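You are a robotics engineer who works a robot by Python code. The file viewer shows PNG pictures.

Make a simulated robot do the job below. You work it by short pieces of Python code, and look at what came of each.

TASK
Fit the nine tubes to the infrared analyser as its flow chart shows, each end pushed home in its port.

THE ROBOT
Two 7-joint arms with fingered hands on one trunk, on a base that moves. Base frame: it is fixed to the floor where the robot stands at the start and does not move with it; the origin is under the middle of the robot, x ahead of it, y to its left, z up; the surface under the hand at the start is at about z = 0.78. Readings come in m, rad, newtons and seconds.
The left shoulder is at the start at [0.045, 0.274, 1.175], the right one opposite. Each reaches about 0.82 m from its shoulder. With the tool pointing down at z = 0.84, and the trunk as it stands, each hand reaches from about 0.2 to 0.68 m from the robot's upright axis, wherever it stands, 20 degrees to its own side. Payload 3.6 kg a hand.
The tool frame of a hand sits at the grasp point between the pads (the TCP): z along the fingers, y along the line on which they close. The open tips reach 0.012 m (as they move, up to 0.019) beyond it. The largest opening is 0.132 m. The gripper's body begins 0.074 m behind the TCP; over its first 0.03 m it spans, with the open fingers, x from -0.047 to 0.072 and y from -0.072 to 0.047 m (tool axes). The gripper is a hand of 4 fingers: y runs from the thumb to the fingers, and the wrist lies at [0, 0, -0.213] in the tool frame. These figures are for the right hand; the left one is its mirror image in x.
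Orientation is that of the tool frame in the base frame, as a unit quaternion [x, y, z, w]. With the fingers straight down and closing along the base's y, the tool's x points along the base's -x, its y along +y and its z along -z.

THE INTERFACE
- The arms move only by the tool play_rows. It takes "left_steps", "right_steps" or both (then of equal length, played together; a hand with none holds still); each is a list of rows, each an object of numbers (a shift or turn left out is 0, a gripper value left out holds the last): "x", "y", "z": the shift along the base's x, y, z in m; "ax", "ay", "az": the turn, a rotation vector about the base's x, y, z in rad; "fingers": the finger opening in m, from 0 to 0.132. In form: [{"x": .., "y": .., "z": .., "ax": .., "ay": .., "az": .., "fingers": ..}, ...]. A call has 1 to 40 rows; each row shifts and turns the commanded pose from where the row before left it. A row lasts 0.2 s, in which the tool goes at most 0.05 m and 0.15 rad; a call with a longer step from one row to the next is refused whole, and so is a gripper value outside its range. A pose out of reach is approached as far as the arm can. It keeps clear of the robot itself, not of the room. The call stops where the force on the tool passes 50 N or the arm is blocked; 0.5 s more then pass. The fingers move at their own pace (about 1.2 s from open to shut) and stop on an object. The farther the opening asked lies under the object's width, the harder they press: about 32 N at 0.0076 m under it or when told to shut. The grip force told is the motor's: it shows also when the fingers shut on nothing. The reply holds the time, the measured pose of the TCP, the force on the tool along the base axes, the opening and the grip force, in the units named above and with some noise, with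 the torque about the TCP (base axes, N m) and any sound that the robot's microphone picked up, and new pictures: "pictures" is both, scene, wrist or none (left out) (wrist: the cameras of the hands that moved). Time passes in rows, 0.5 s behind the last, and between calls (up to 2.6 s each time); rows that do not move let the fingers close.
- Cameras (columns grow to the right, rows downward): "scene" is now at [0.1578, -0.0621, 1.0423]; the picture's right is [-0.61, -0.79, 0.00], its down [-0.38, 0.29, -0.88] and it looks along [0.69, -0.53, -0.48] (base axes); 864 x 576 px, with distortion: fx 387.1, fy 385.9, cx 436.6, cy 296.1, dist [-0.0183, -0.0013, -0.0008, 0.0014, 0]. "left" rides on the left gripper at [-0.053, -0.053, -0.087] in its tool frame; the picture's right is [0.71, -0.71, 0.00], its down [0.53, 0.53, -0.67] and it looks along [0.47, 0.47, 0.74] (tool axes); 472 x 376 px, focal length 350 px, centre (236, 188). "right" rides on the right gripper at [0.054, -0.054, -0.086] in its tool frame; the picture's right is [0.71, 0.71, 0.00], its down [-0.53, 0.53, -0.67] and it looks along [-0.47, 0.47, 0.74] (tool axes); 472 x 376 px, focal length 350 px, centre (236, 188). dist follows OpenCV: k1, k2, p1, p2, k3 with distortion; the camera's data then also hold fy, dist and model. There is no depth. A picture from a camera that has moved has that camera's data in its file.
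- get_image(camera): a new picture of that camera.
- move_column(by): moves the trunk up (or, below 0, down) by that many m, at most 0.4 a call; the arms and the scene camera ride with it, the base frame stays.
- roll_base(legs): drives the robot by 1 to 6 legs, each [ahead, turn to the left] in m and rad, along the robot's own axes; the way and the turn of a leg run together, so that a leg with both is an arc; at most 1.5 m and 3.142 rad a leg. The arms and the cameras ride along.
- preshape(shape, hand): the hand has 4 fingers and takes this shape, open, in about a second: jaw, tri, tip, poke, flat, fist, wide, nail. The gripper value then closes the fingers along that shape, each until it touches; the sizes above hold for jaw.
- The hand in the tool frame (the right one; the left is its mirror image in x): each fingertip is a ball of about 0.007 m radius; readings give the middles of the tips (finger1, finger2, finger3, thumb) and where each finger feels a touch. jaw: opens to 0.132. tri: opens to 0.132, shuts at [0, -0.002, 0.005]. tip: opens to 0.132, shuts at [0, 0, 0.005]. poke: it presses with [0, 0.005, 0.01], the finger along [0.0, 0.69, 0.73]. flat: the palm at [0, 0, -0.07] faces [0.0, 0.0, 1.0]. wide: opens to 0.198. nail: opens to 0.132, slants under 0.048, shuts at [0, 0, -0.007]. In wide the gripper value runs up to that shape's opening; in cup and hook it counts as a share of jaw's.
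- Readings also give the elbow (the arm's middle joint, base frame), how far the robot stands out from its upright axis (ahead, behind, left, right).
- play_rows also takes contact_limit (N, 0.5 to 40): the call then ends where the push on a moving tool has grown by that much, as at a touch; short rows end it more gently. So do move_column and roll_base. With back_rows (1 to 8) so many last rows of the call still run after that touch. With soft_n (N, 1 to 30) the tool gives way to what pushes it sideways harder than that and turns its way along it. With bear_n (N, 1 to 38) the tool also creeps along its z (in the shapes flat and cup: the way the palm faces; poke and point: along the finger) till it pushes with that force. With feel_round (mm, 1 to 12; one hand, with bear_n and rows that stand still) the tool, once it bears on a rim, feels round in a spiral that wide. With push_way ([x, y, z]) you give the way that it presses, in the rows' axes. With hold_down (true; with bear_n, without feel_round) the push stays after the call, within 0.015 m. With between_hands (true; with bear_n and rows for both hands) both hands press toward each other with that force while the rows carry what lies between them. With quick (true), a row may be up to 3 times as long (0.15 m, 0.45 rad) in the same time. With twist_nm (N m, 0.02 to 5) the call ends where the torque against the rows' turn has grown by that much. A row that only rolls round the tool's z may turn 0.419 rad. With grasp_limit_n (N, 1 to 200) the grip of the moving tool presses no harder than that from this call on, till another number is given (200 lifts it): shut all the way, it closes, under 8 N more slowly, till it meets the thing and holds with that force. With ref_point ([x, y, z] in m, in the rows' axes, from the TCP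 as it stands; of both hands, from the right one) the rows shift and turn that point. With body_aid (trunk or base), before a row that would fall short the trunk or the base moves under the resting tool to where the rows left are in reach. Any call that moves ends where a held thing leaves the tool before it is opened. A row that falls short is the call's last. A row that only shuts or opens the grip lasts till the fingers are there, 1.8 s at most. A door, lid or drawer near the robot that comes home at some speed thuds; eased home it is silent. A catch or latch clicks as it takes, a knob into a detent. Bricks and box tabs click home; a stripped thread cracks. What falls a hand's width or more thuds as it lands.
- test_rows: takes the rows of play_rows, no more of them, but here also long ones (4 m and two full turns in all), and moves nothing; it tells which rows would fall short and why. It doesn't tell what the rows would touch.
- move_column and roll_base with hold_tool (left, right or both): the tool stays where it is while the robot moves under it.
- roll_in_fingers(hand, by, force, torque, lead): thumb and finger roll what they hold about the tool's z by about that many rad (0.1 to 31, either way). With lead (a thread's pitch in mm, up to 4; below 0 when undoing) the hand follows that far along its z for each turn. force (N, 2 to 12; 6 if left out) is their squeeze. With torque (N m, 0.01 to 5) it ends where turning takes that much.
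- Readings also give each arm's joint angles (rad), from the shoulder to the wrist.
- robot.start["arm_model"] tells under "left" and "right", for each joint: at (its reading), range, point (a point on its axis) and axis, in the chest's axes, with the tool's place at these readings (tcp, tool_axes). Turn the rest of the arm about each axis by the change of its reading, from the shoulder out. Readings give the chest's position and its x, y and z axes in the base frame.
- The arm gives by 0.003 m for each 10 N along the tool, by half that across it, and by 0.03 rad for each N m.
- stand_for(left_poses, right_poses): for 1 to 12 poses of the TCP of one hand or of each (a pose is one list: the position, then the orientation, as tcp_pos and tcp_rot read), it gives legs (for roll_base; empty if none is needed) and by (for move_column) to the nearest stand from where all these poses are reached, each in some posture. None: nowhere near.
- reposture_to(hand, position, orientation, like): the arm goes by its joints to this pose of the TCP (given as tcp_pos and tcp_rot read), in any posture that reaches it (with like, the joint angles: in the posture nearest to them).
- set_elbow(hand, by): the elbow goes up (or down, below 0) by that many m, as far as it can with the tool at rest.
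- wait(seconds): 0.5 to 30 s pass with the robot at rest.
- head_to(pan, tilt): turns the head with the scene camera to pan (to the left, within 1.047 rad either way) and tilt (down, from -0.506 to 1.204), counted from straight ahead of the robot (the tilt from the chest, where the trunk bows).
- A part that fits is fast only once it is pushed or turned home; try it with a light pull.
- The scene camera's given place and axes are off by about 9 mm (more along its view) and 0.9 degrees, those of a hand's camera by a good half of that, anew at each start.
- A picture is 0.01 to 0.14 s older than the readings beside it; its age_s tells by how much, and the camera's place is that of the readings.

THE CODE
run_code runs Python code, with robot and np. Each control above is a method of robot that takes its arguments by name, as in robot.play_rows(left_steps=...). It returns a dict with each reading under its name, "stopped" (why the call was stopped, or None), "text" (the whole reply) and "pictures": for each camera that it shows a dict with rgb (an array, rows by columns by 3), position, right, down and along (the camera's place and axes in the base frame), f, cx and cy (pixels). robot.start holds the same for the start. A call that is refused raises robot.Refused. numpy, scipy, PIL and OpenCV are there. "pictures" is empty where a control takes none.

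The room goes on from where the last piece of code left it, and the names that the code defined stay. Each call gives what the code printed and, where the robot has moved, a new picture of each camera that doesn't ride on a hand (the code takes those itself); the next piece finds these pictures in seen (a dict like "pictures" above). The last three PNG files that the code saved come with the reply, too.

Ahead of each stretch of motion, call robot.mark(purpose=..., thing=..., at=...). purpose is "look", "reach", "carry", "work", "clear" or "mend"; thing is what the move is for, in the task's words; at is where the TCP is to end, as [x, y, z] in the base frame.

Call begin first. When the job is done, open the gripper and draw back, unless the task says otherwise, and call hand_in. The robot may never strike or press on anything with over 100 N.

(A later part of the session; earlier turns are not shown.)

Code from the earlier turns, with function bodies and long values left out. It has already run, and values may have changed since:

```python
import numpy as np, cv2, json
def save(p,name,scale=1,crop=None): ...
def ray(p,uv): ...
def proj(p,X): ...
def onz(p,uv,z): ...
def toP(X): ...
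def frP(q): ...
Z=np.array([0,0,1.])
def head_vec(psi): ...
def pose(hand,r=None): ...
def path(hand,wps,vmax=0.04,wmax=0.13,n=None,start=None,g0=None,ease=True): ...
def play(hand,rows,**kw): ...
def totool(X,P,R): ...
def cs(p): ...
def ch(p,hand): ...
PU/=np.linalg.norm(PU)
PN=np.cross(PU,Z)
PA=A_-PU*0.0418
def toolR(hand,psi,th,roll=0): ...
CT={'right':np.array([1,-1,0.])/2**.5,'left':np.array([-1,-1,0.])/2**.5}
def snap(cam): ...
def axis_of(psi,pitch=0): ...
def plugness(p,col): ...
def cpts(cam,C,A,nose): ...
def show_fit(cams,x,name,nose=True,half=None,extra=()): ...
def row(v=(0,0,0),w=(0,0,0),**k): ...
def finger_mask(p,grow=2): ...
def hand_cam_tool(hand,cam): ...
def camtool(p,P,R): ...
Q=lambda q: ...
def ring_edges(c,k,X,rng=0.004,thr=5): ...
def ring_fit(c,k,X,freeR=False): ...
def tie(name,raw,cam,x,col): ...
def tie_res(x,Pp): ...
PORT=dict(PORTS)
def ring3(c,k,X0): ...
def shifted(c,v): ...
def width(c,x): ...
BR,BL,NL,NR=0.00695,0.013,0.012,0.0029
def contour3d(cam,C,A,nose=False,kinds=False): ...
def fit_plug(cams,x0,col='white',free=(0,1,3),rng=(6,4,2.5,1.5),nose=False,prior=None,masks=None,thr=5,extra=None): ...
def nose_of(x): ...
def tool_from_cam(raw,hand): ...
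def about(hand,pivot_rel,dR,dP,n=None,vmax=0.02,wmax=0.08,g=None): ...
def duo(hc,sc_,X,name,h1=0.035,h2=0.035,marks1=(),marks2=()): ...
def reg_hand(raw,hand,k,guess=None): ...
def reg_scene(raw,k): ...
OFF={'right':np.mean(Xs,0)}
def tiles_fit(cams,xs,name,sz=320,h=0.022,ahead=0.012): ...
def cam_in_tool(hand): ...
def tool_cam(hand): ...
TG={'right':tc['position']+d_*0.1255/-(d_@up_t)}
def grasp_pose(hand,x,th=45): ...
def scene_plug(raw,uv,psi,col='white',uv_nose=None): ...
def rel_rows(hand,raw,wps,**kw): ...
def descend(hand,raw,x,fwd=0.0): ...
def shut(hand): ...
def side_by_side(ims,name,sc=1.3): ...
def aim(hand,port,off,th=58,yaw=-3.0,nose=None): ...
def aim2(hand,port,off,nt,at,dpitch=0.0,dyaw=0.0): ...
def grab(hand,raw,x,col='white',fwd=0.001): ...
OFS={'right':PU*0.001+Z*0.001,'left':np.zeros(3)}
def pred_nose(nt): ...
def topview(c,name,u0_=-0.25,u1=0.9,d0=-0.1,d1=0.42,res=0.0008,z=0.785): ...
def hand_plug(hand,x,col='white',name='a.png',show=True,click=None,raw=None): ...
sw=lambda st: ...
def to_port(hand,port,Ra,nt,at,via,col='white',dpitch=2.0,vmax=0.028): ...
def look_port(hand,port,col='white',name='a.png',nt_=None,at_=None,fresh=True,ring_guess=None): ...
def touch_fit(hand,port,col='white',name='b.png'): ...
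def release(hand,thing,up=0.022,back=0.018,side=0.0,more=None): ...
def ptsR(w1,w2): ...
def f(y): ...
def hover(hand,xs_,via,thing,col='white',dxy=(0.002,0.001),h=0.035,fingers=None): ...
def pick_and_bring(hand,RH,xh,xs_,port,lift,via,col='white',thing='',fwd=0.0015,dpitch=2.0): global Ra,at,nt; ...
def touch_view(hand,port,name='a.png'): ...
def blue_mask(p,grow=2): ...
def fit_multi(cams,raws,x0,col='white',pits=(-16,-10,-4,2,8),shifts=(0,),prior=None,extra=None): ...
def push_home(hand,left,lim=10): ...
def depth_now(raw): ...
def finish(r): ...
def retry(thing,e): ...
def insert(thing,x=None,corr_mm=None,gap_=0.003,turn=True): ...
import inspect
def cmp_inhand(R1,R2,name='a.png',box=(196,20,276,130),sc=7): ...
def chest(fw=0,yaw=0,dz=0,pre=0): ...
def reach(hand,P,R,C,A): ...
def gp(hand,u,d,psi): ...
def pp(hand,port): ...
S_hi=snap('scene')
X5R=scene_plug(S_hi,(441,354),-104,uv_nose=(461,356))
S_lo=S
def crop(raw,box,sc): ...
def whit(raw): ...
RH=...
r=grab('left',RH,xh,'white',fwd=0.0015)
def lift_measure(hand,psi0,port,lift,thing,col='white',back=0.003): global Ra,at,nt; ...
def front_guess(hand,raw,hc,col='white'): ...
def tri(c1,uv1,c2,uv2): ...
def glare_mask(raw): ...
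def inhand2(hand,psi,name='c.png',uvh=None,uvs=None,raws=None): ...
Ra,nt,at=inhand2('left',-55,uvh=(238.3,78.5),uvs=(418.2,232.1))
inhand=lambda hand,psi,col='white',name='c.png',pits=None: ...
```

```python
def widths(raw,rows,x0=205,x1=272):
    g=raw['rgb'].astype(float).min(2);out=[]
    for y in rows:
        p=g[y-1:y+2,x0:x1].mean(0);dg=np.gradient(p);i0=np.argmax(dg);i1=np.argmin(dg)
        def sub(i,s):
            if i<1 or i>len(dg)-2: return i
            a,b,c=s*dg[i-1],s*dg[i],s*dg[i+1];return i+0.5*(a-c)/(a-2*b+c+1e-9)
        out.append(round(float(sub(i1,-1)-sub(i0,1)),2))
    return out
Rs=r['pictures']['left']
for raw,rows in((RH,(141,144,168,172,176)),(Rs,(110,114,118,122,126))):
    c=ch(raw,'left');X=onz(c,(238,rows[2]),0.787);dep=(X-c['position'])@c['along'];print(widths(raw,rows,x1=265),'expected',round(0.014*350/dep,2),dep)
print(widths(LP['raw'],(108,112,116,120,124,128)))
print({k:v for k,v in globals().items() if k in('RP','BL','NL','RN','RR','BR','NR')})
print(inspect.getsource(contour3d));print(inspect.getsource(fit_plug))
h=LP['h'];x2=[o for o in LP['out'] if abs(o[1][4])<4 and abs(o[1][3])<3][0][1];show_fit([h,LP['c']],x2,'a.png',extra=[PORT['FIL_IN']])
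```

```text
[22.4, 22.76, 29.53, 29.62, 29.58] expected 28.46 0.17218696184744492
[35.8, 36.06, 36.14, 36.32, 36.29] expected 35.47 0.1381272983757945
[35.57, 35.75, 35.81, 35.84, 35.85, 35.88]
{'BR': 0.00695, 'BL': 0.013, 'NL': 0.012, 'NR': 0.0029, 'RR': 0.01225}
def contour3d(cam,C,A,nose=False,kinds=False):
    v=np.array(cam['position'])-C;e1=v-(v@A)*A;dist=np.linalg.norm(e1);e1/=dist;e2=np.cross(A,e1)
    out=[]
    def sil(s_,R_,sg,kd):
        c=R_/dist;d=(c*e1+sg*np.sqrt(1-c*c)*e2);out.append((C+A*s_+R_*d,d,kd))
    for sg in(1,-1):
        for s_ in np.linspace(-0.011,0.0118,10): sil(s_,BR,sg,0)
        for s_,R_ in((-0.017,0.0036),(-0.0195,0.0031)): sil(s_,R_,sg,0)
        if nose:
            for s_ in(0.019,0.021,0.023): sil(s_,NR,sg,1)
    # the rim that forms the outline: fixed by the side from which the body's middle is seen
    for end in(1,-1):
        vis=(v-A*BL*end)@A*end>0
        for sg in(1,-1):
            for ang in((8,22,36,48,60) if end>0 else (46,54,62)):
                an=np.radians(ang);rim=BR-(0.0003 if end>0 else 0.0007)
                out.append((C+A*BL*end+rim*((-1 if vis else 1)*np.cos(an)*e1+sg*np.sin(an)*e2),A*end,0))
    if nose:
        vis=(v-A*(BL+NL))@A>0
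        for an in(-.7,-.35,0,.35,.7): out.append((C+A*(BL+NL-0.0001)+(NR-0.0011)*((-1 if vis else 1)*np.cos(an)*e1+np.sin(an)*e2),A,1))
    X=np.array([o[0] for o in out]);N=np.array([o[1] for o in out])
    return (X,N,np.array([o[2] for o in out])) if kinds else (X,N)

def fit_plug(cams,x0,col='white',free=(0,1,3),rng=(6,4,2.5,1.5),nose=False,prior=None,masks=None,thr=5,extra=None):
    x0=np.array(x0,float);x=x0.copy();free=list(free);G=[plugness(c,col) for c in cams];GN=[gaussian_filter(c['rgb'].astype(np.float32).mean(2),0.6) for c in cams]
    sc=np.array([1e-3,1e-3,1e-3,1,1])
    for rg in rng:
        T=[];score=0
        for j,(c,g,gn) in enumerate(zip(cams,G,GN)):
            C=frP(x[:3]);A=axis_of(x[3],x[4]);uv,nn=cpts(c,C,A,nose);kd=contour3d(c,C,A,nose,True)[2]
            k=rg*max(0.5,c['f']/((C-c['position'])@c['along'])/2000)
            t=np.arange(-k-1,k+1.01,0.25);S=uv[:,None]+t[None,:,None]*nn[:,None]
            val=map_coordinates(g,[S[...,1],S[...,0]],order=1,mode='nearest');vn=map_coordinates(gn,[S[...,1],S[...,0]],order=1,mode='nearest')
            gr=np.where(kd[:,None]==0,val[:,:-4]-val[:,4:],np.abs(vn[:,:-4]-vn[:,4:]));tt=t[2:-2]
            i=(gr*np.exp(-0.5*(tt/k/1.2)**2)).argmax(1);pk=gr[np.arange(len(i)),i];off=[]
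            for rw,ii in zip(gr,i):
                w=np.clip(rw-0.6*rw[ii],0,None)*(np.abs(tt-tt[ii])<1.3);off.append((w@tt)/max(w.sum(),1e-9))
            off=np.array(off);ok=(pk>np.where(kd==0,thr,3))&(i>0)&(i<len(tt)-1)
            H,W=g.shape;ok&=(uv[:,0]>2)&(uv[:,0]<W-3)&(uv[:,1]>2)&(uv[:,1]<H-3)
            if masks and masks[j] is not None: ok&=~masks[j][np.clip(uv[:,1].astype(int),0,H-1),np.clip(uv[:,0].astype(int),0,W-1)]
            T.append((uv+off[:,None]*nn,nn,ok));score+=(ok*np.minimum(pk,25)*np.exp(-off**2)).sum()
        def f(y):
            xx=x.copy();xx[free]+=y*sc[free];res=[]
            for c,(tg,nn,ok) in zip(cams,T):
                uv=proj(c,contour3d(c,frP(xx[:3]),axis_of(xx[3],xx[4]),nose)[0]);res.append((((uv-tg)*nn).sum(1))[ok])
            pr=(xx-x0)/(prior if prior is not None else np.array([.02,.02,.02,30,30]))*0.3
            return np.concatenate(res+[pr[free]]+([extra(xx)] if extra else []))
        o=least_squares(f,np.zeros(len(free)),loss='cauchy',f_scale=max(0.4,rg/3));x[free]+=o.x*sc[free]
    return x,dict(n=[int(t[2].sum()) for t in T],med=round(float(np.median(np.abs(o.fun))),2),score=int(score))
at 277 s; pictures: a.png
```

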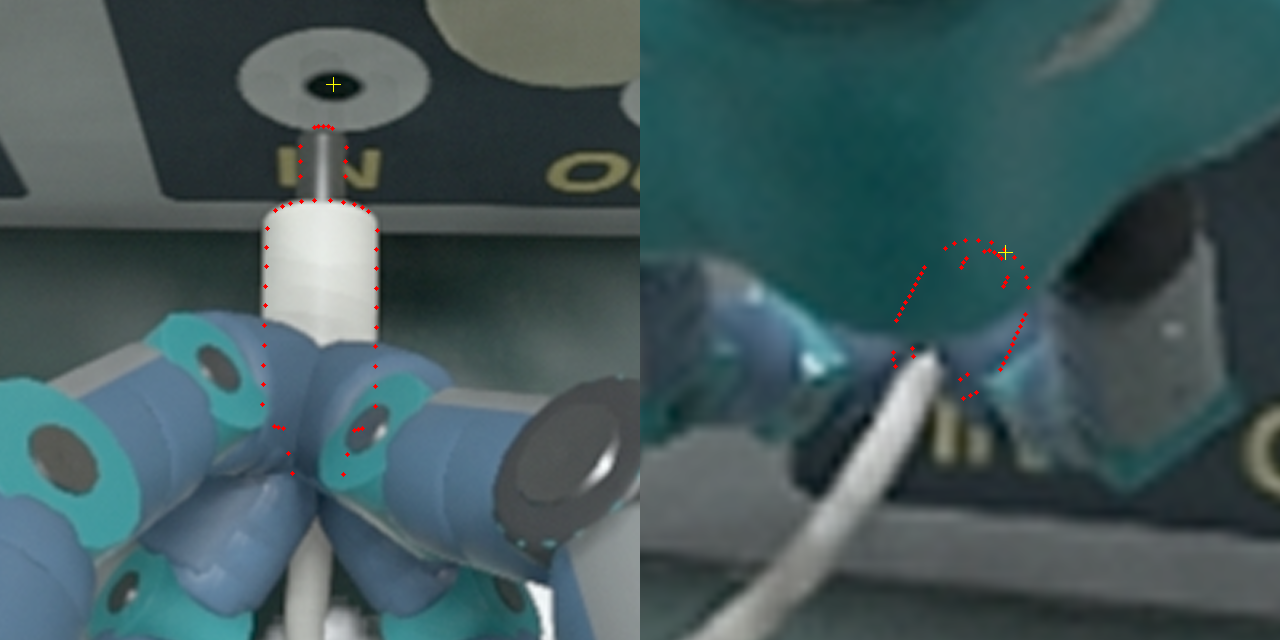

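```python
r=insert('tube end into FILTER IN',x=x2,corr_mm=[-1.3,7.2,0.6])
```

```text
t 279.4 stopped: None
left P [0.1697 0.0319 0.8415] F [-3.7, 4.0, 0.4] T [0.08, 0.03, 0.02] gap 0.003 grip 30.4 q [1.279, 0.501, -1.171, 1.484, -2.73, 1.295, 0.565]
  > left_touch: [-, [0.004, 0.0074, 0.0102], [0.0075, 0.0028, 0.0096], -]
  > left joints allow a turn about the tool's z of: [4.538, -2.618]
  > heard: snap
nose (if fixed in hand) mm [ -0.2 -13.4  -0.1]
at 279 s; pictures: scene, a.png
```

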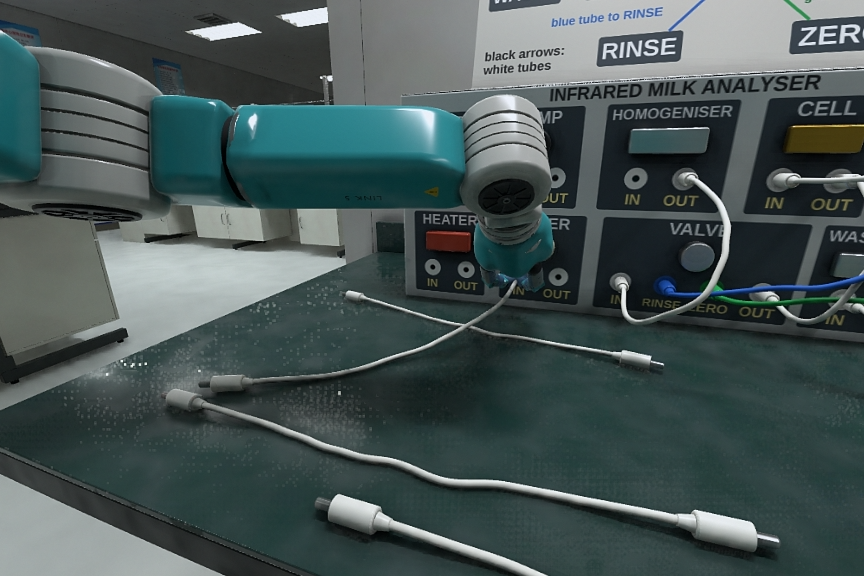

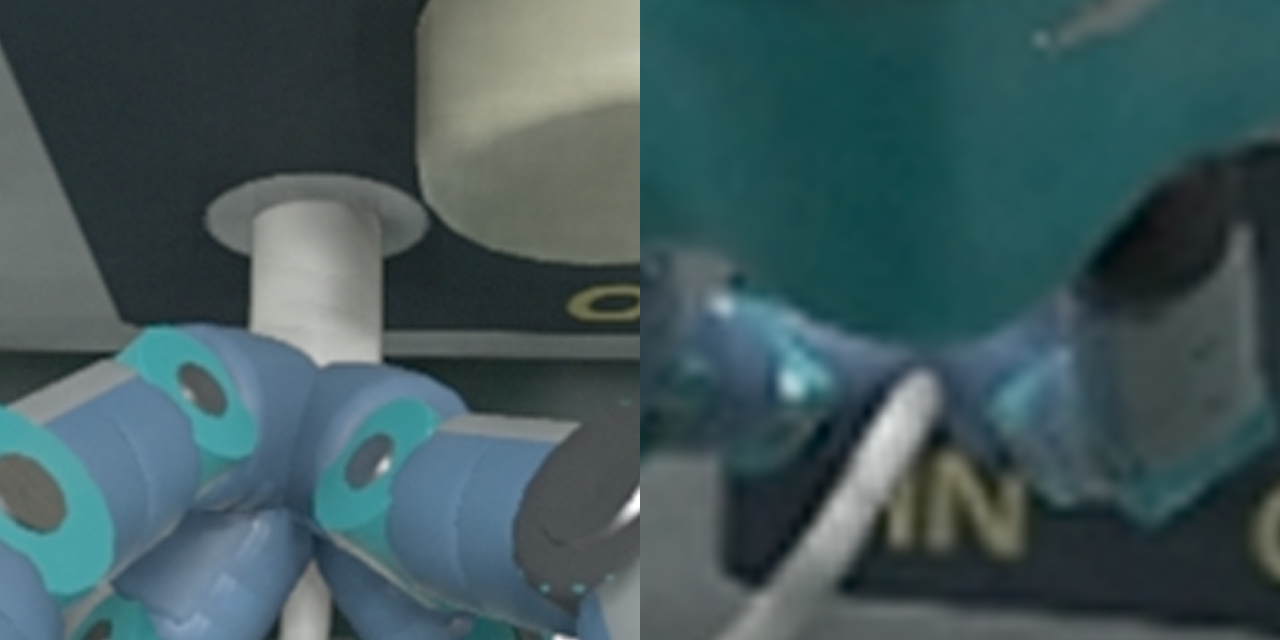

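```python
OFF['left']=LP['off'].copy()
xs_,i=fit_plug([cs(S_hi),cs(S_lo)],X5R,nose=True,rng=(3,2,1.5),prior=np.array([.01,.01,.01,3,3]));print(xs_,i)
Pg,Rg=grasp_pose('left',xs_);A=head_vec(xs_[3])
r=release('left','tube end in FILTER IN',up=0.022,back=0.02)
rows=path('left',[(frP([0.195,0.085,0.875]),toolR('left',-35,48),None),(frP([0.228,0.108,0.858]),toolR('left',-85,45),None),(Pg-A*0.04+Z*0.03,Rg,None)])
t=robot.test_rows(left_steps=rows+[row(A*0.04-Z*0.025)])['text'];print(len(rows),t)
if t.startswith('every'):
    robot.mark(purpose="reach",thing="right plug of the white tube nearest the analyser",at=Pg.tolist())
    r=play('left',rows)
    xh,RH=hand_plug('left',xs_)
```

```text
[   0.3018    0.1285    0.7865 -105.448     0.    ] {'n': [50, 49], 'med': 0.3, 'score': 1735}
t 280.8 stopped: None
left P [0.171  0.0504 0.8631] F [-0.2, -0.1, -1.2] T [-0.01, -0.03, -0.02] gap 0.0229 grip 0.1 q [1.293, 0.536, -1.152, 1.595, -2.709, 1.377, 0.581]
  > left joints allow a turn about the tool's z of: [4.538, -2.618]
17 every row is in reach
left fingertips at the last pose, as now bent (base frame): [[0.551, -0.448, 0.807], [0.562, -0.434, 0.789], [0.542, -0.418, 0.789], [0.531, -0.433, 0.807]]
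t 284.7 stopped: None
left P [0.2464 0.1144 0.8285] F [0.8, 0.2, -0.3] T [0.0, 0.02, -0.02] gap 0.0229 grip 0.1 q [1.344, 0.398, -1.035, 0.822, -1.134, 1.283, -2.114]
  > left joints allow a turn about the tool's z of: [0.873, -5.411]
hand plug [   0.3029    0.1298    0.787  -104.0015    0.    ] {'n': [42], 'med': 0.2, 'score': 736}
at 285 s; pictures: scene, a.png
```

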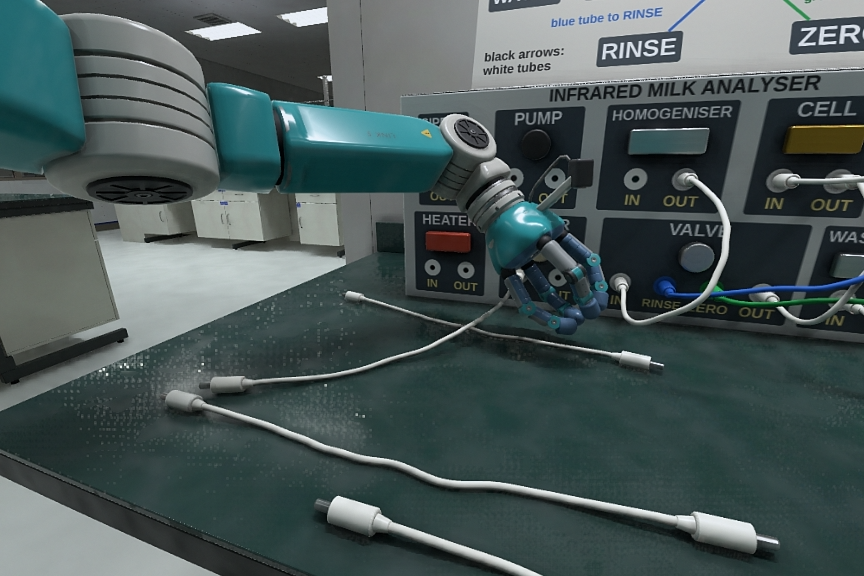

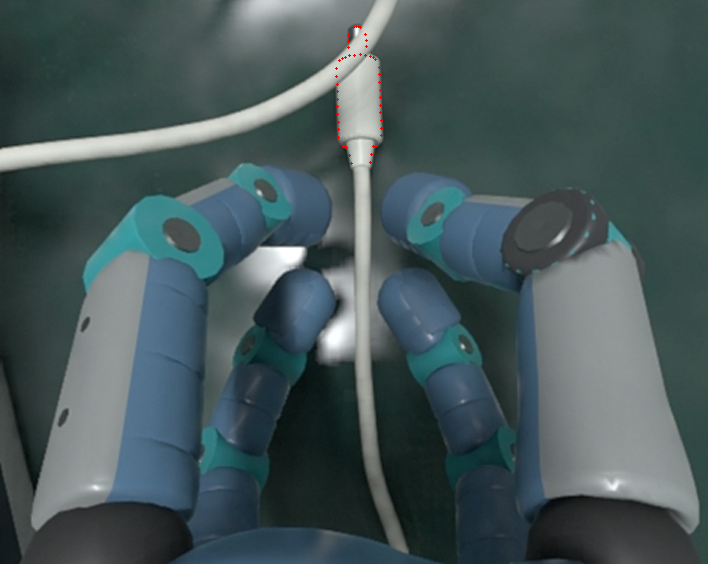

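```python
Pg,Rg=grasp_pose('left',xh);A=head_vec(xh[3]);Pg=Pg+A*0.0015
rows=rel_rows('left',RH,[(Pg-A*0.034+Z*0.012,Rg,None),(Pg-A*0.02+Z*0.0065,Rg,None),(Pg+Z*0.006,Rg,None)],ease=False,vmax=0.0075,wmax=0.05)+[row(-Z*0.003)]*5
r=play('left',rows,contact_limit=3,pictures='wrist')
Rt_=r['pictures']['left'];ca=ch(Rt_,'left')
xx,i=fit_plug([ca],xh,nose=True,masks=[finger_mask(Rt_,2)]);uv=proj(ca,frP(xx[:3]));print('at touch',uv.round(1),xx[3].round(1),i,round(ca['position'][2],4),(uv-proj(tool_cam('left'),TG['left']))*0.1376/350)
side_by_side([Rt_],'b.png',1.6)
```

```text
t 288.0 stopped: stopped in row 11 (left hand): the force on the tool changed by as much as was asked; the commanded pose now lies on the row's line, as far along as the tool got
left P [0.2879 0.125  0.7987] F [-0.6, 0.3, 1.0] T [-0.01, -0.05, 0.02] gap 0.0229 grip 0.1 q [1.328, 0.311, -1.065, 0.803, -1.171, 1.196, -2.07]
  > left_touch: [-, [0.0032, 0.0218, 0.0093], [0.0219, 0.0045, 0.0092], -]
  > left joints allow a turn about the tool's z of: [0.873, -5.411]
  > stopped in row 11 (left hand): the force on the tool changed by as much as was asked; the commanded pose now lies on the row's line, as far along as the tool got
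at touch [237.9 144.9] -103.2 {'n': [41], 'med': 0.46, 'score': 600} 0.9246 [0.     0.0025]
at 288 s; pictures: scene, b.png
```

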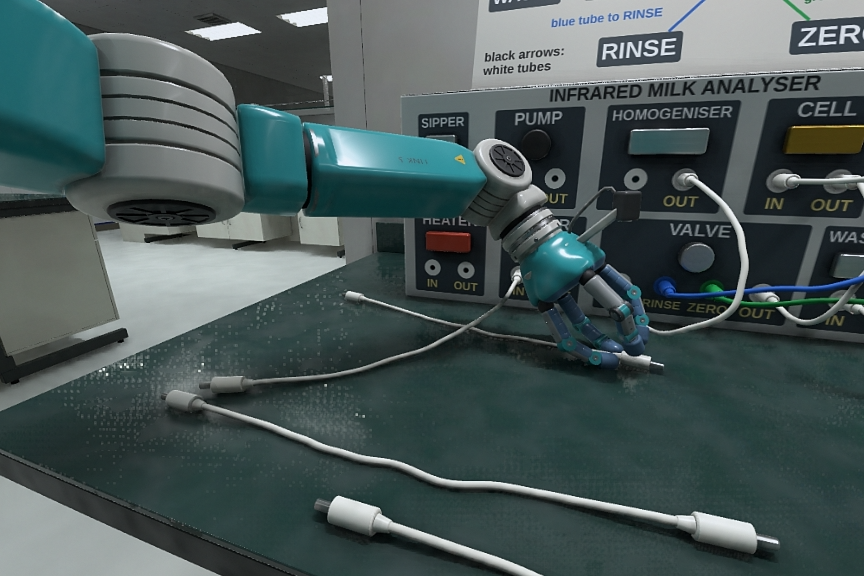

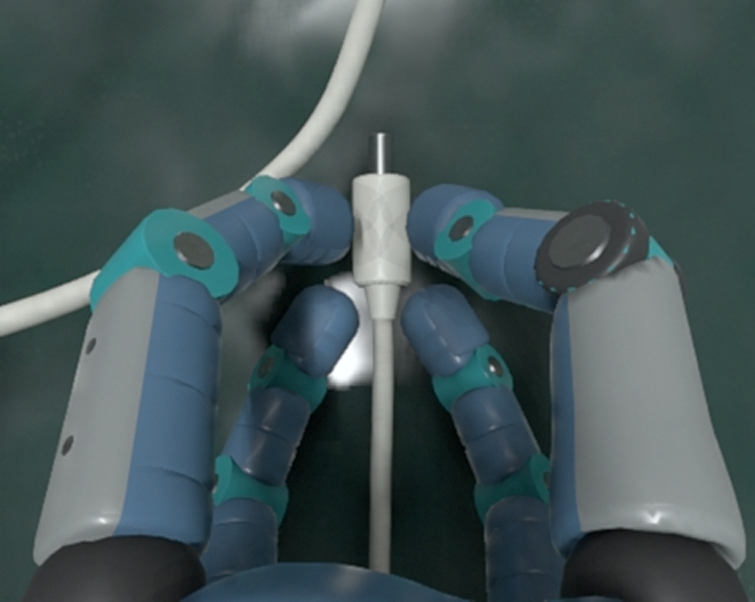

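```python
r=shut('left');side_by_side([Rt_,r['pictures']['left']],'b.png',1.0)
robot.mark(purpose="carry",thing='tube end to FILTER OUT',at=(PORT['FIL_OUT']+PN*0.035+Z*0.01).tolist())
P,R=pose('left')
rows=path('left',[(P+Z*0.007+PN*0.008-PU*0.003,R,None),(frP([0.272,0.165,0.812]),toolR('left',-106,45),None),(frP([0.258,0.188,0.84]),toolR('left',-103,45),None),(frP([0.252,0.188,0.875]),toolR('left',-97,45),None)],vmax=0.022)
t=robot.test_rows(left_steps=rows)['text'];print(t.split('\n')[0])
if t.startswith('every'):
    r=play('left',rows);print(r['left_fingertips'])
    Ra,nt,at=inhand2('left',-97)
```

```text
t 289.9 stopped: None
left P [0.2861 0.126  0.799 ] F [1.9, -0.8, 6.0] T [-0.08, 0.03, 0.01] gap 0.0 grip 5.0 q [1.326, 0.312, -1.063, 0.803, -1.169, 1.194, -2.075]
  > left_touch: [[-0.0027, -0.0003, 0.0092], [0.0038, 0.009, 0.0104], [0.0081, 0.0028, 0.0084], -]
  > left joints allow a turn about the tool's z of: [0.873, -5.411]
[[-0.0054, 0.0004, 0.0087], [0.0001, 0.0121, 0.0041], [0.0101, 0.0006, 0.0056], [-0.0002, -0.0046, 0.0062]]
every row is in reach
t 292.0 stopped: None
left P [0.2541 0.1877 0.873 ] F [0.3, -0.2, -0.4] T [-0.01, 0.0, 0.04] gap 0.0 grip 19.3 q [1.3, 0.667, -1.073, 1.508, -1.267, 1.035, -1.539]
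  > left_touch: [-, [0.0037, 0.0079, 0.0107], [0.0088, 0.0036, 0.0117], -]
  > left joints allow a turn about the tool's z of: [1.396, -5.76]
[[-0.0047, -0.0003, 0.0091], [-0.0002, 0.0103, 0.0044], [0.0111, -0.0002, 0.0053], [0.0001, -0.0031, 0.0044]]
817 [   0.2728    0.1912    0.8649 -100.5663   -6.8541] [28, 22] 0.27 0.003
816 [   0.2728    0.1912    0.8648 -100.5557   -6.8273] [28, 22] 0.27 0.003
813 [   0.2728    0.1912    0.8648 -100.5901   -6.6717] [28, 21] 0.25 0.003
nose [-0.0138 -0.0155  0.0359] axis [-0.3944 -0.4829  0.7818] pinch height -0.0056 rel pitch -6.6
at 293 s; pictures: scene, b.png, c.png
```

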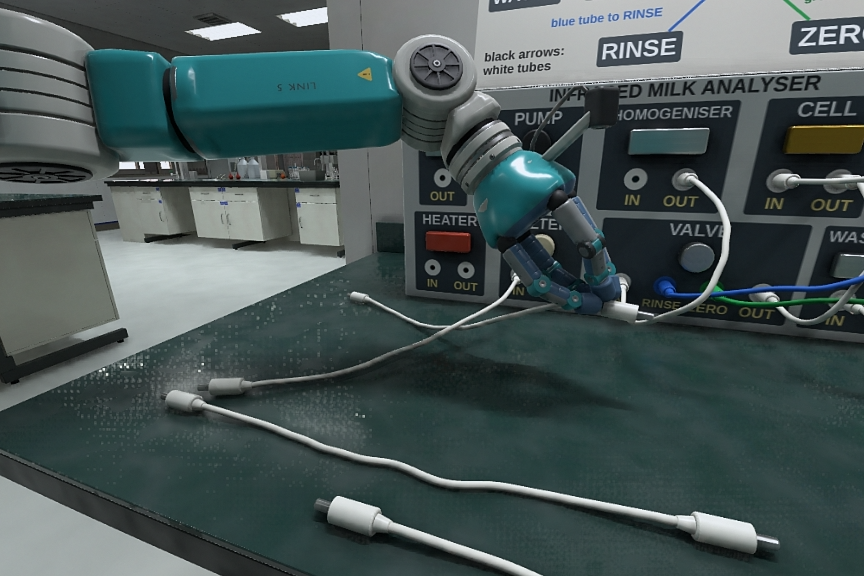

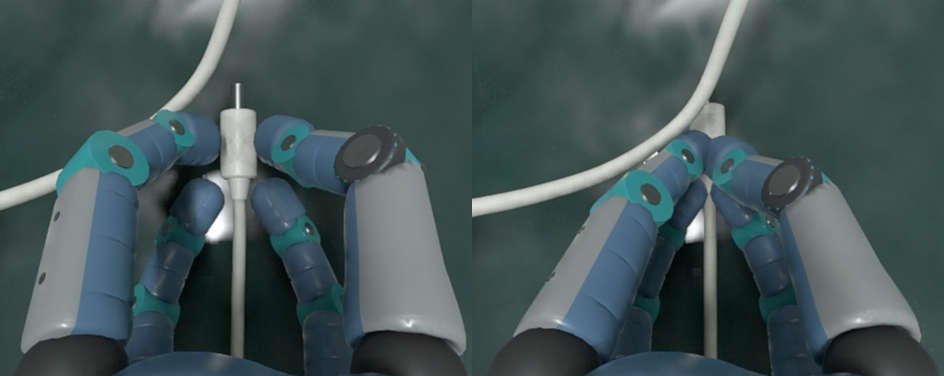

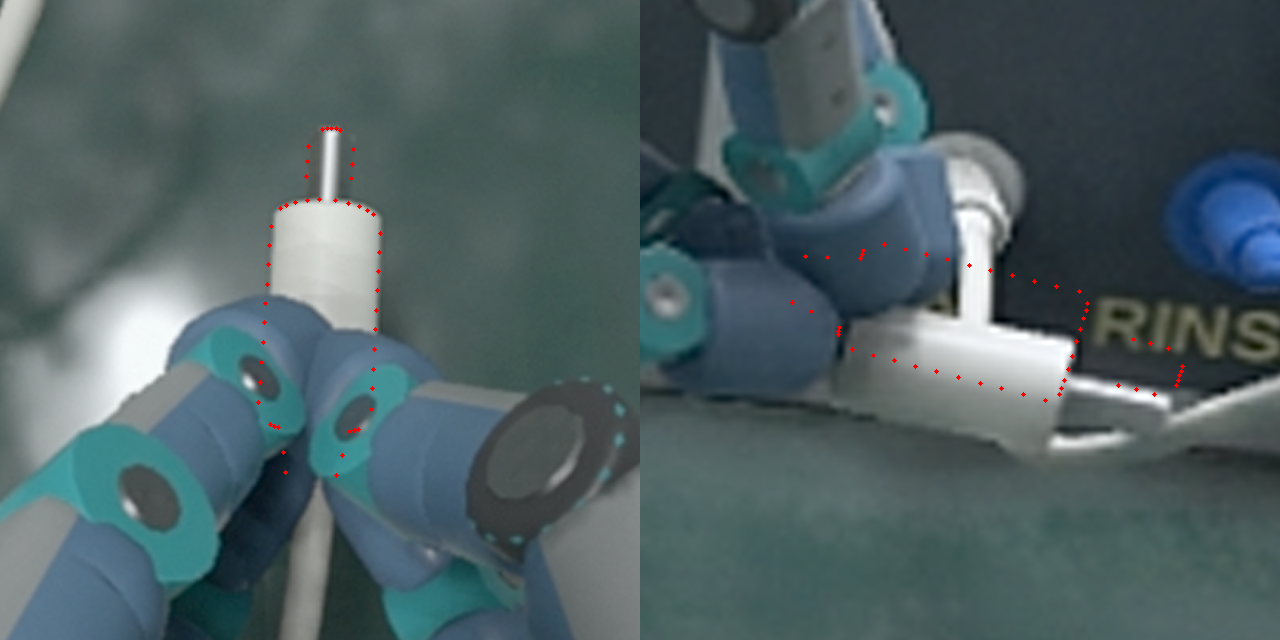

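```python
Sa=snap('scene');Ra=snap('left')
save(np.hstack([crop(Ra,(176,50,304,178),5),crop(Sa,(585,270,665,350),8)]),'a.png')
Ra,nt,at=inhand2('left',-99,uvh=(241,80),uvs=(653,317),raws=(Ra,Sa))
```

```text
ray gap [-0.7 -0.1 -0.2]
1142 [  0.2724   0.1917   0.8579 -99.8176  -3.6282] [27, 34] 0.21 0.0007
1038 [  0.2724   0.1917   0.8579 -99.7408  -3.5117] [27, 35] 0.19 0.0007
1014 [  0.2724   0.1917   0.8578 -99.8587  -4.059 ] [27, 33] 0.23 0.0007
nose [-0.0121 -0.014   0.0413] axis [-0.4341 -0.5049  0.7461] pinch height -0.0136 rel pitch -3.3
at 293 s; pictures: a.png, c.png
```

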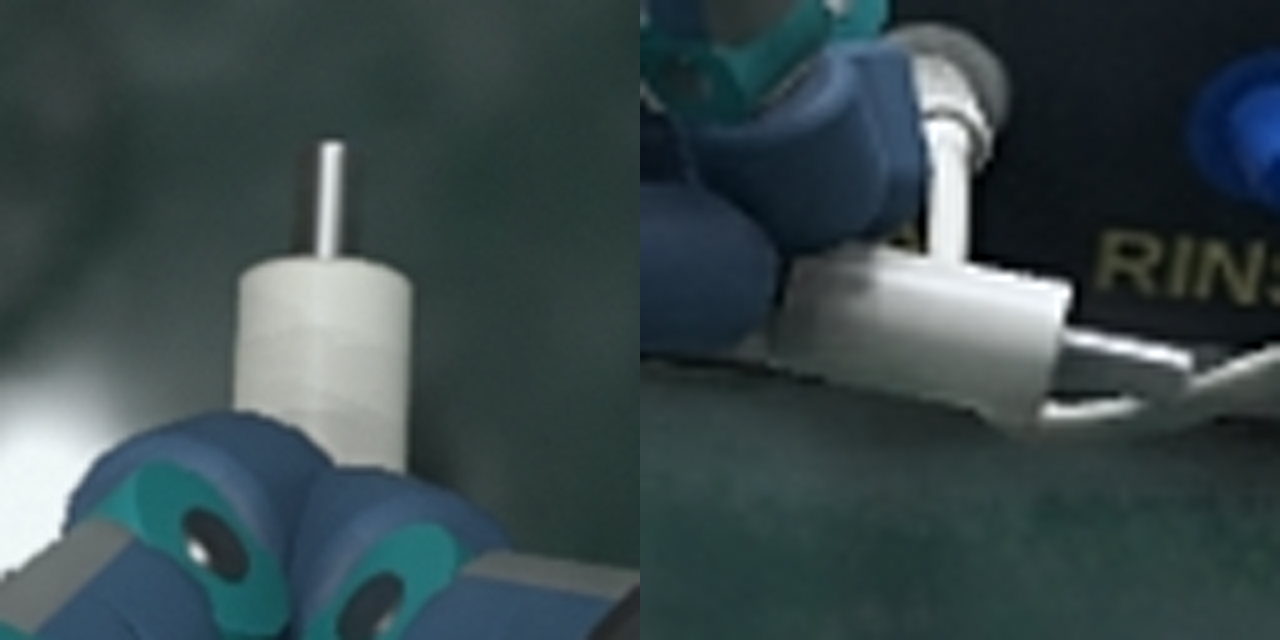

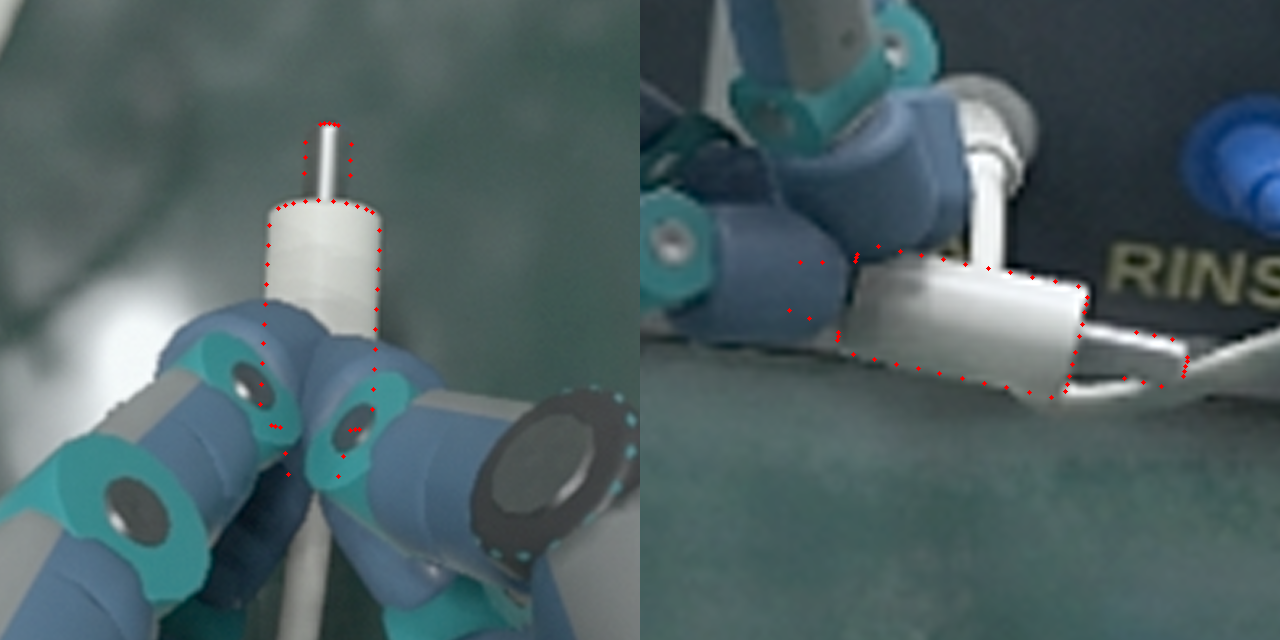

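```python
to_port('left','FIL_OUT',Ra,nt,at,[([0.243,0.16,0.878],-55,47),([0.228,0.108,0.864],-16,50)])
cmp_inhand(Ra,LP['raw'],name='b.png',box=(198,50,278,146))
```

```text
[ 2.8682 50.335 ] [0.2197 0.0534 0.8438]
17 every row is in reach
t 296.7 stopped: None
left P [0.219  0.0534 0.8417] F [-0.7, 0.6, 0.0] T [-0.02, -0.04, -0.02] gap 0.0 grip 29.3 q [1.395, 0.396, -1.286, 1.436, -2.653, 1.365, 0.705]
  > left joints allow a turn about the tool's z of: [4.363, -2.443]
  > heard: thud
[[-0.0046, -0.0001, 0.0069], [-0.0002, 0.0061, 0.0018], [0.0064, 0.0, 0.0025], [-0.0002, -0.0013, 0.0042]]
ring [ 0.4 -0.3  1.6] (60, 0.05)
256 [-2.8 -1. ] [18] 0.31 nose-port mm [ 0.1  5.8 -2.7]
247 [-1.7 -1.5] [19] 0.35 nose-port mm [-0.5  5.6 -3. ]
242 [ 3.1 -0.1] [20] 0.34 nose-port mm [-4.7  5.7 -1.9]
predicted [-2.2  9.6 -0.6]
[(80, np.float64(241.8), np.float64(3.78)), (86, np.float64(241.5), np.float64(3.57)), (92, np.float64(241.2), np.float64(3.57)), (98, np.float64(240.7), np.float64(3.41)), (104, np.float64(239.8), np.float64(30.09)), (110, np.float64(240.5), np.float64(34.4)), (116, np.float64(240.3), np.float64(34.35)), (122, np.float64(239.8), np.float64(34.54)), (128, np.float64(239.7), np.float64(34.68)), (134, np.float64(244.3), np.float64(24.94))]
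[(80, np.float64(257.0), np.float64(5.46)), (86, np.float64(263.6), np.float64(-10.74)), (92, np.float64(238.8), np.float64(-56.5)), (98, np.float64(219.0), np.float64(-28.0)), (104, np.float64(209.5), np.float64(-9.0)), (110, np.float64(233.6), np.float64(-54.25)), (116, np.float64(232.5), np.float64(34.83)), (122, np.float64(244.0), np.float64(16.42)), (128, np.float64(257.1), np.float64(21.83)), (134, np.float64(207.9), np.float64(5.79))]
at 297 s; pictures: scene, a.png, b.png
```

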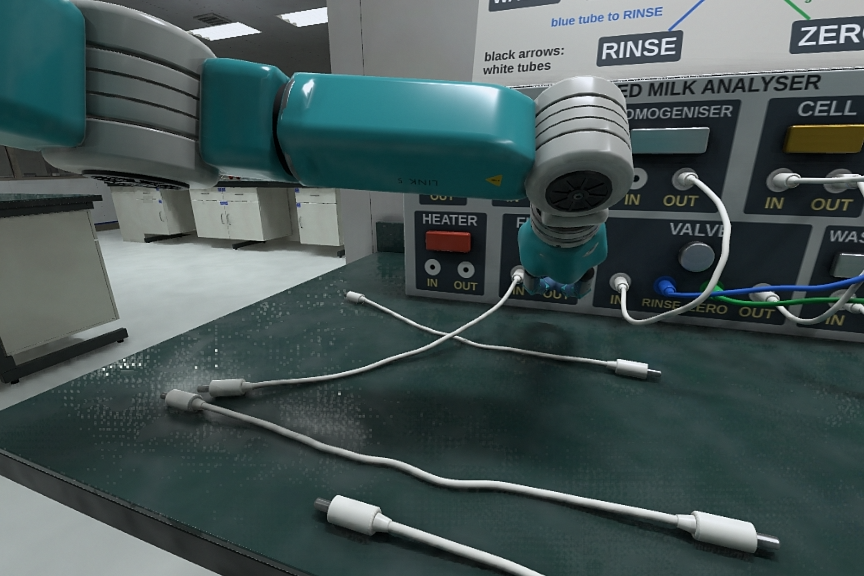

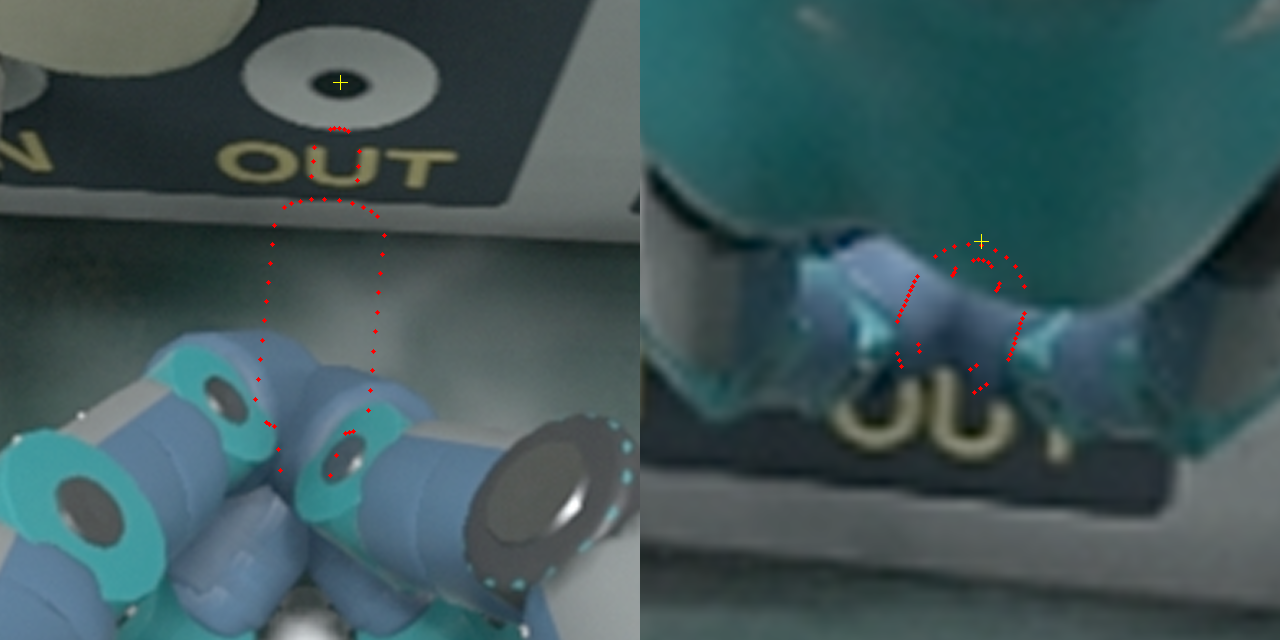

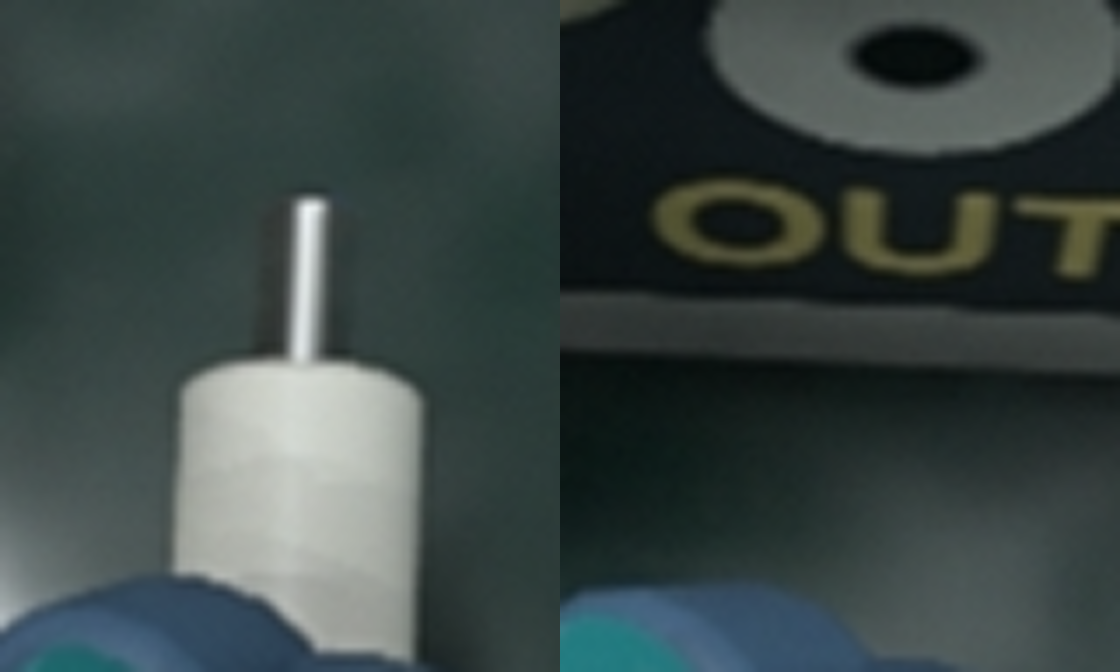

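```python
S=snap('scene');xs_=scene_plug(S,(632,370),-100,uv_nose=(660,375))
xl=scene_plug(S,(355,297),70)
topview(cs(S),'a.png',-0.15,0.45,-0.02,0.36,res=0.0006)
save(crop(S,(560,250,760,400),5),'b.png')
```

```text
scene plug [  0.2961   0.1489   0.7865 -97.0591   0.    ] {'n': [51], 'med': 0.17, 'score': 906}
scene plug [-0.0619  0.0392  0.7865 71.1146  0.    ] {'n': [49], 'med': 0.36, 'score': 762}
at 297 s; pictures: a.png, b.png
```

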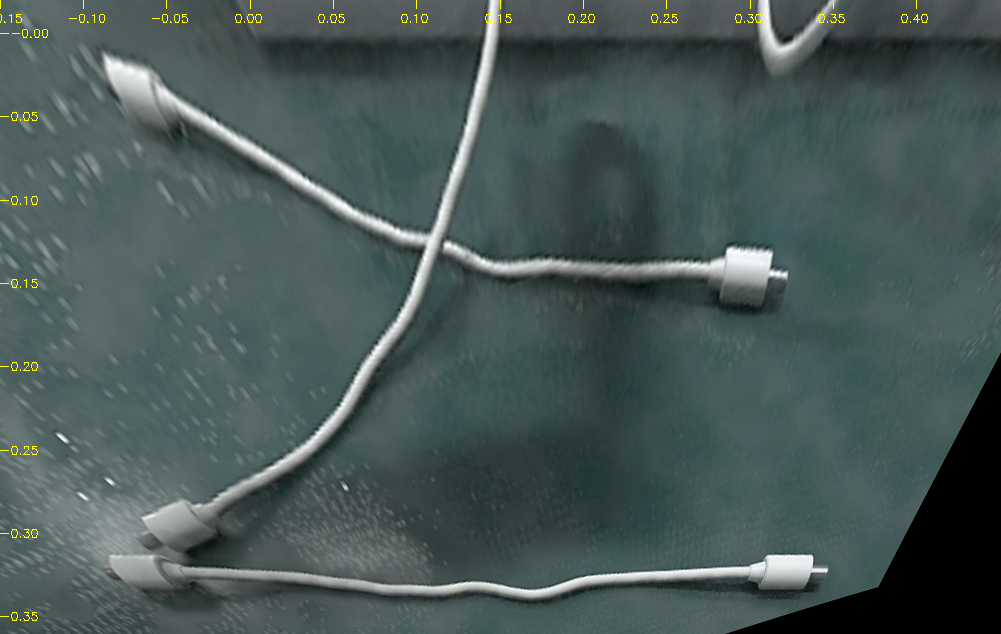

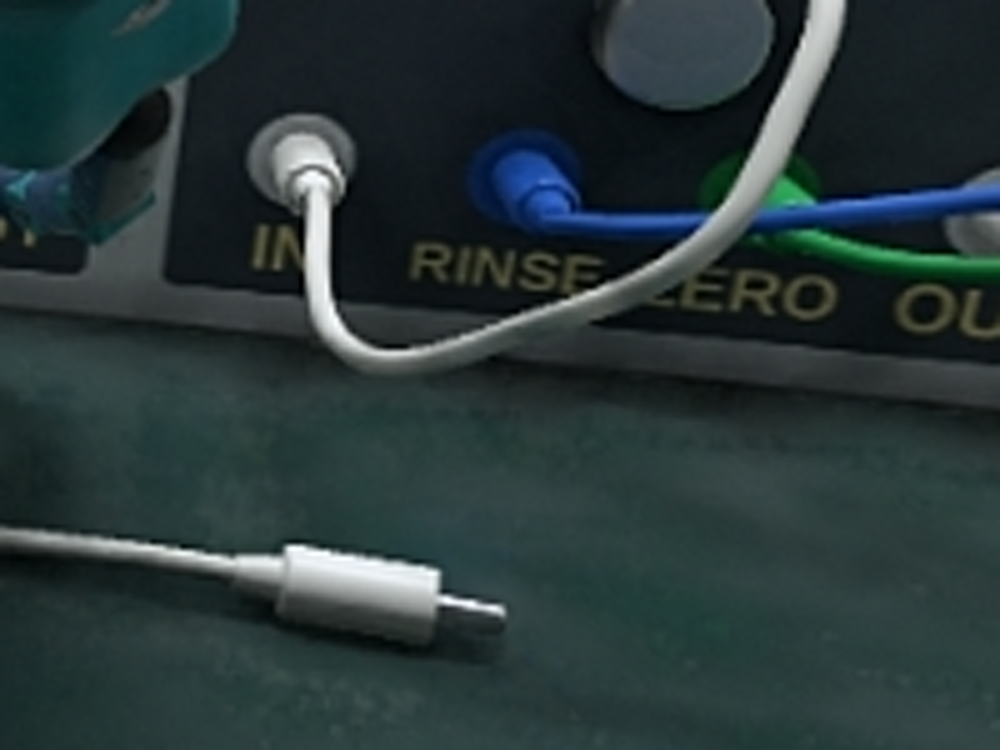

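```python
Pg,Rg=grasp_pose('left',xs_+[0.001,0.001,0,0,0]);A=head_vec(xs_[3])
rows=path('left',[(frP([0.216,0.085,0.858]),toolR('left',-15,49),None),(frP([0.225,0.125,0.856]),toolR('left',-70,45),None),(Pg-A*0.04+Z*0.028,Rg,None)])
rows[1]['fingers']=0.022
t=robot.test_rows(left_steps=rows+[row(A*0.04-Z*0.025)])['text'];print(len(rows),t.split('\n')[0])
if t.startswith('every'):
    robot.mark(purpose="mend",thing="slipped plug of the white tube",at=Pg.tolist())
    r=play('left',rows);print(r['left_fingertips'])
    xh,RH=hand_plug('left',xs_)
```

```text
16 every row is in reach
t 301.1 stopped: None
left P [0.2398 0.1426 0.8295] F [0.4, 0.5, 0.2] T [0.01, 0.02, 0.0] gap 0.0211 grip 0.1 q [1.314, 0.602, -1.171, 1.234, -1.121, 1.021, -1.822]
  > left joints allow a turn about the tool's z of: [1.222, -5.76]
[[-0.0181, -0.0002, 0.0048], [-0.0004, 0.0171, 0.005], [0.0181, 0.0002, 0.005], [0.0001, -0.0166, 0.0062]]
hand plug [  0.296    0.1499   0.787  -96.1788   0.    ] {'n': [51], 'med': 0.13, 'score': 982}
at 301 s; pictures: scene, a.png
```

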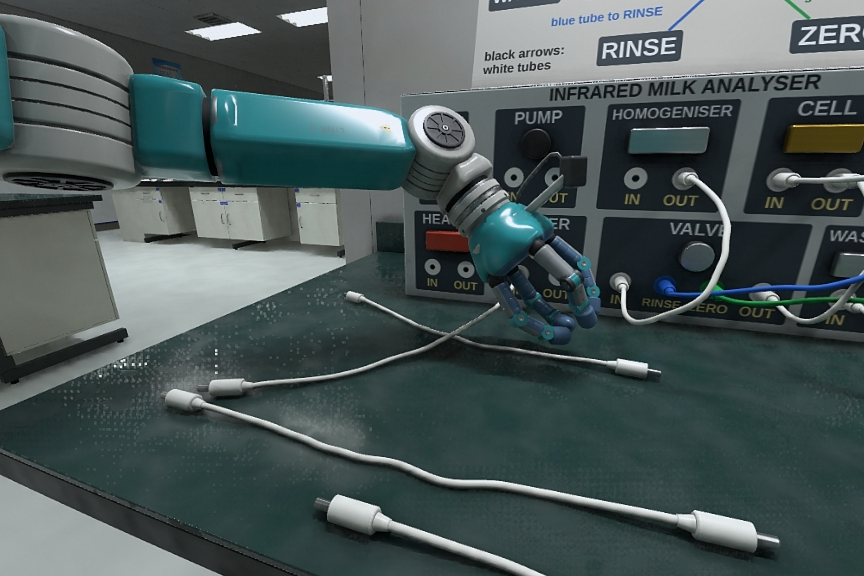

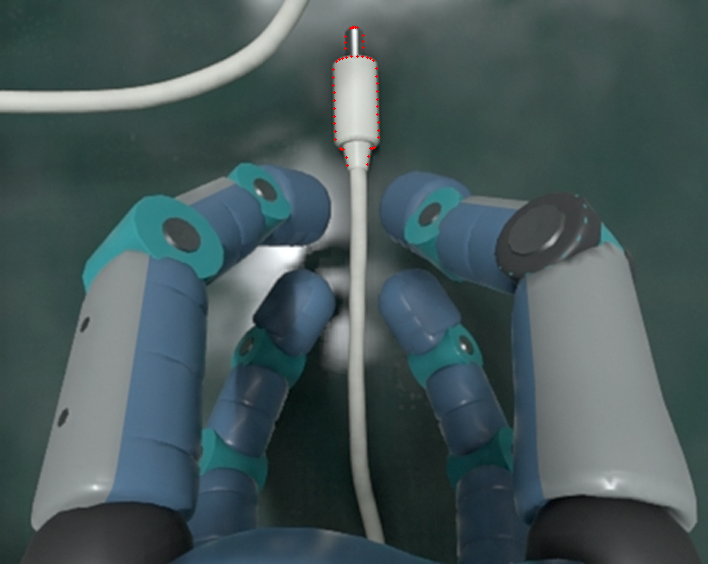

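```python
Pg,Rg=grasp_pose('left',xh);A=head_vec(xh[3]);Pg=Pg+A*0.0003
rows=rel_rows('left',RH,[(Pg-A*0.03+Z*0.012,Rg,None),(Pg-A*0.018+Z*0.0065,Rg,None),(Pg+Z*0.006,Rg,None)],ease=False,vmax=0.0075,wmax=0.05)+[row(-Z*0.003)]*5
r=play('left',rows,contact_limit=3,pictures='wrist')
Rt_=r['pictures']['left'];ca=ch(Rt_,'left')
xx,i=fit_plug([ca],xh,nose=True,masks=[finger_mask(Rt_,2)]);uv=proj(ca,frP(xx[:3]));e=(uv-proj(tool_cam('left'),TG['left']))*0.1376/350;print('at touch',uv.round(1),xx[3].round(1),i,round(ca['position'][2],4),e)
side_by_side([Rt_],'b.png',1.6)
```

```text
t 304.4 stopped: stopped in row 11 (left hand): the force on the tool changed by as much as was asked; the commanded pose now lies on the row's line, as far along as the tool got
left P [0.2797 0.1479 0.7998] F [0.2, 1.0, 1.3] T [-0.01, 0.03, 0.0] gap 0.0207 grip 0.1 q [1.304, 0.49, -1.203, 1.168, -1.168, 0.953, -1.794]
  > left_touch: [-, [0.0041, 0.0228, 0.0086], [0.0225, 0.004, 0.0094], -]
  > left joints allow a turn about the tool's z of: [1.222, -5.76]
  > stopped in row 11 (left hand): the force on the tool changed by as much as was asked; the commanded pose now lies on the row's line, as far along as the tool got
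at touch [239.6 140.3] -96.0 {'n': [42], 'med': 0.42, 'score': 598} 0.9247 [0.0007 0.0007]
at 304 s; pictures: scene, b.png
```

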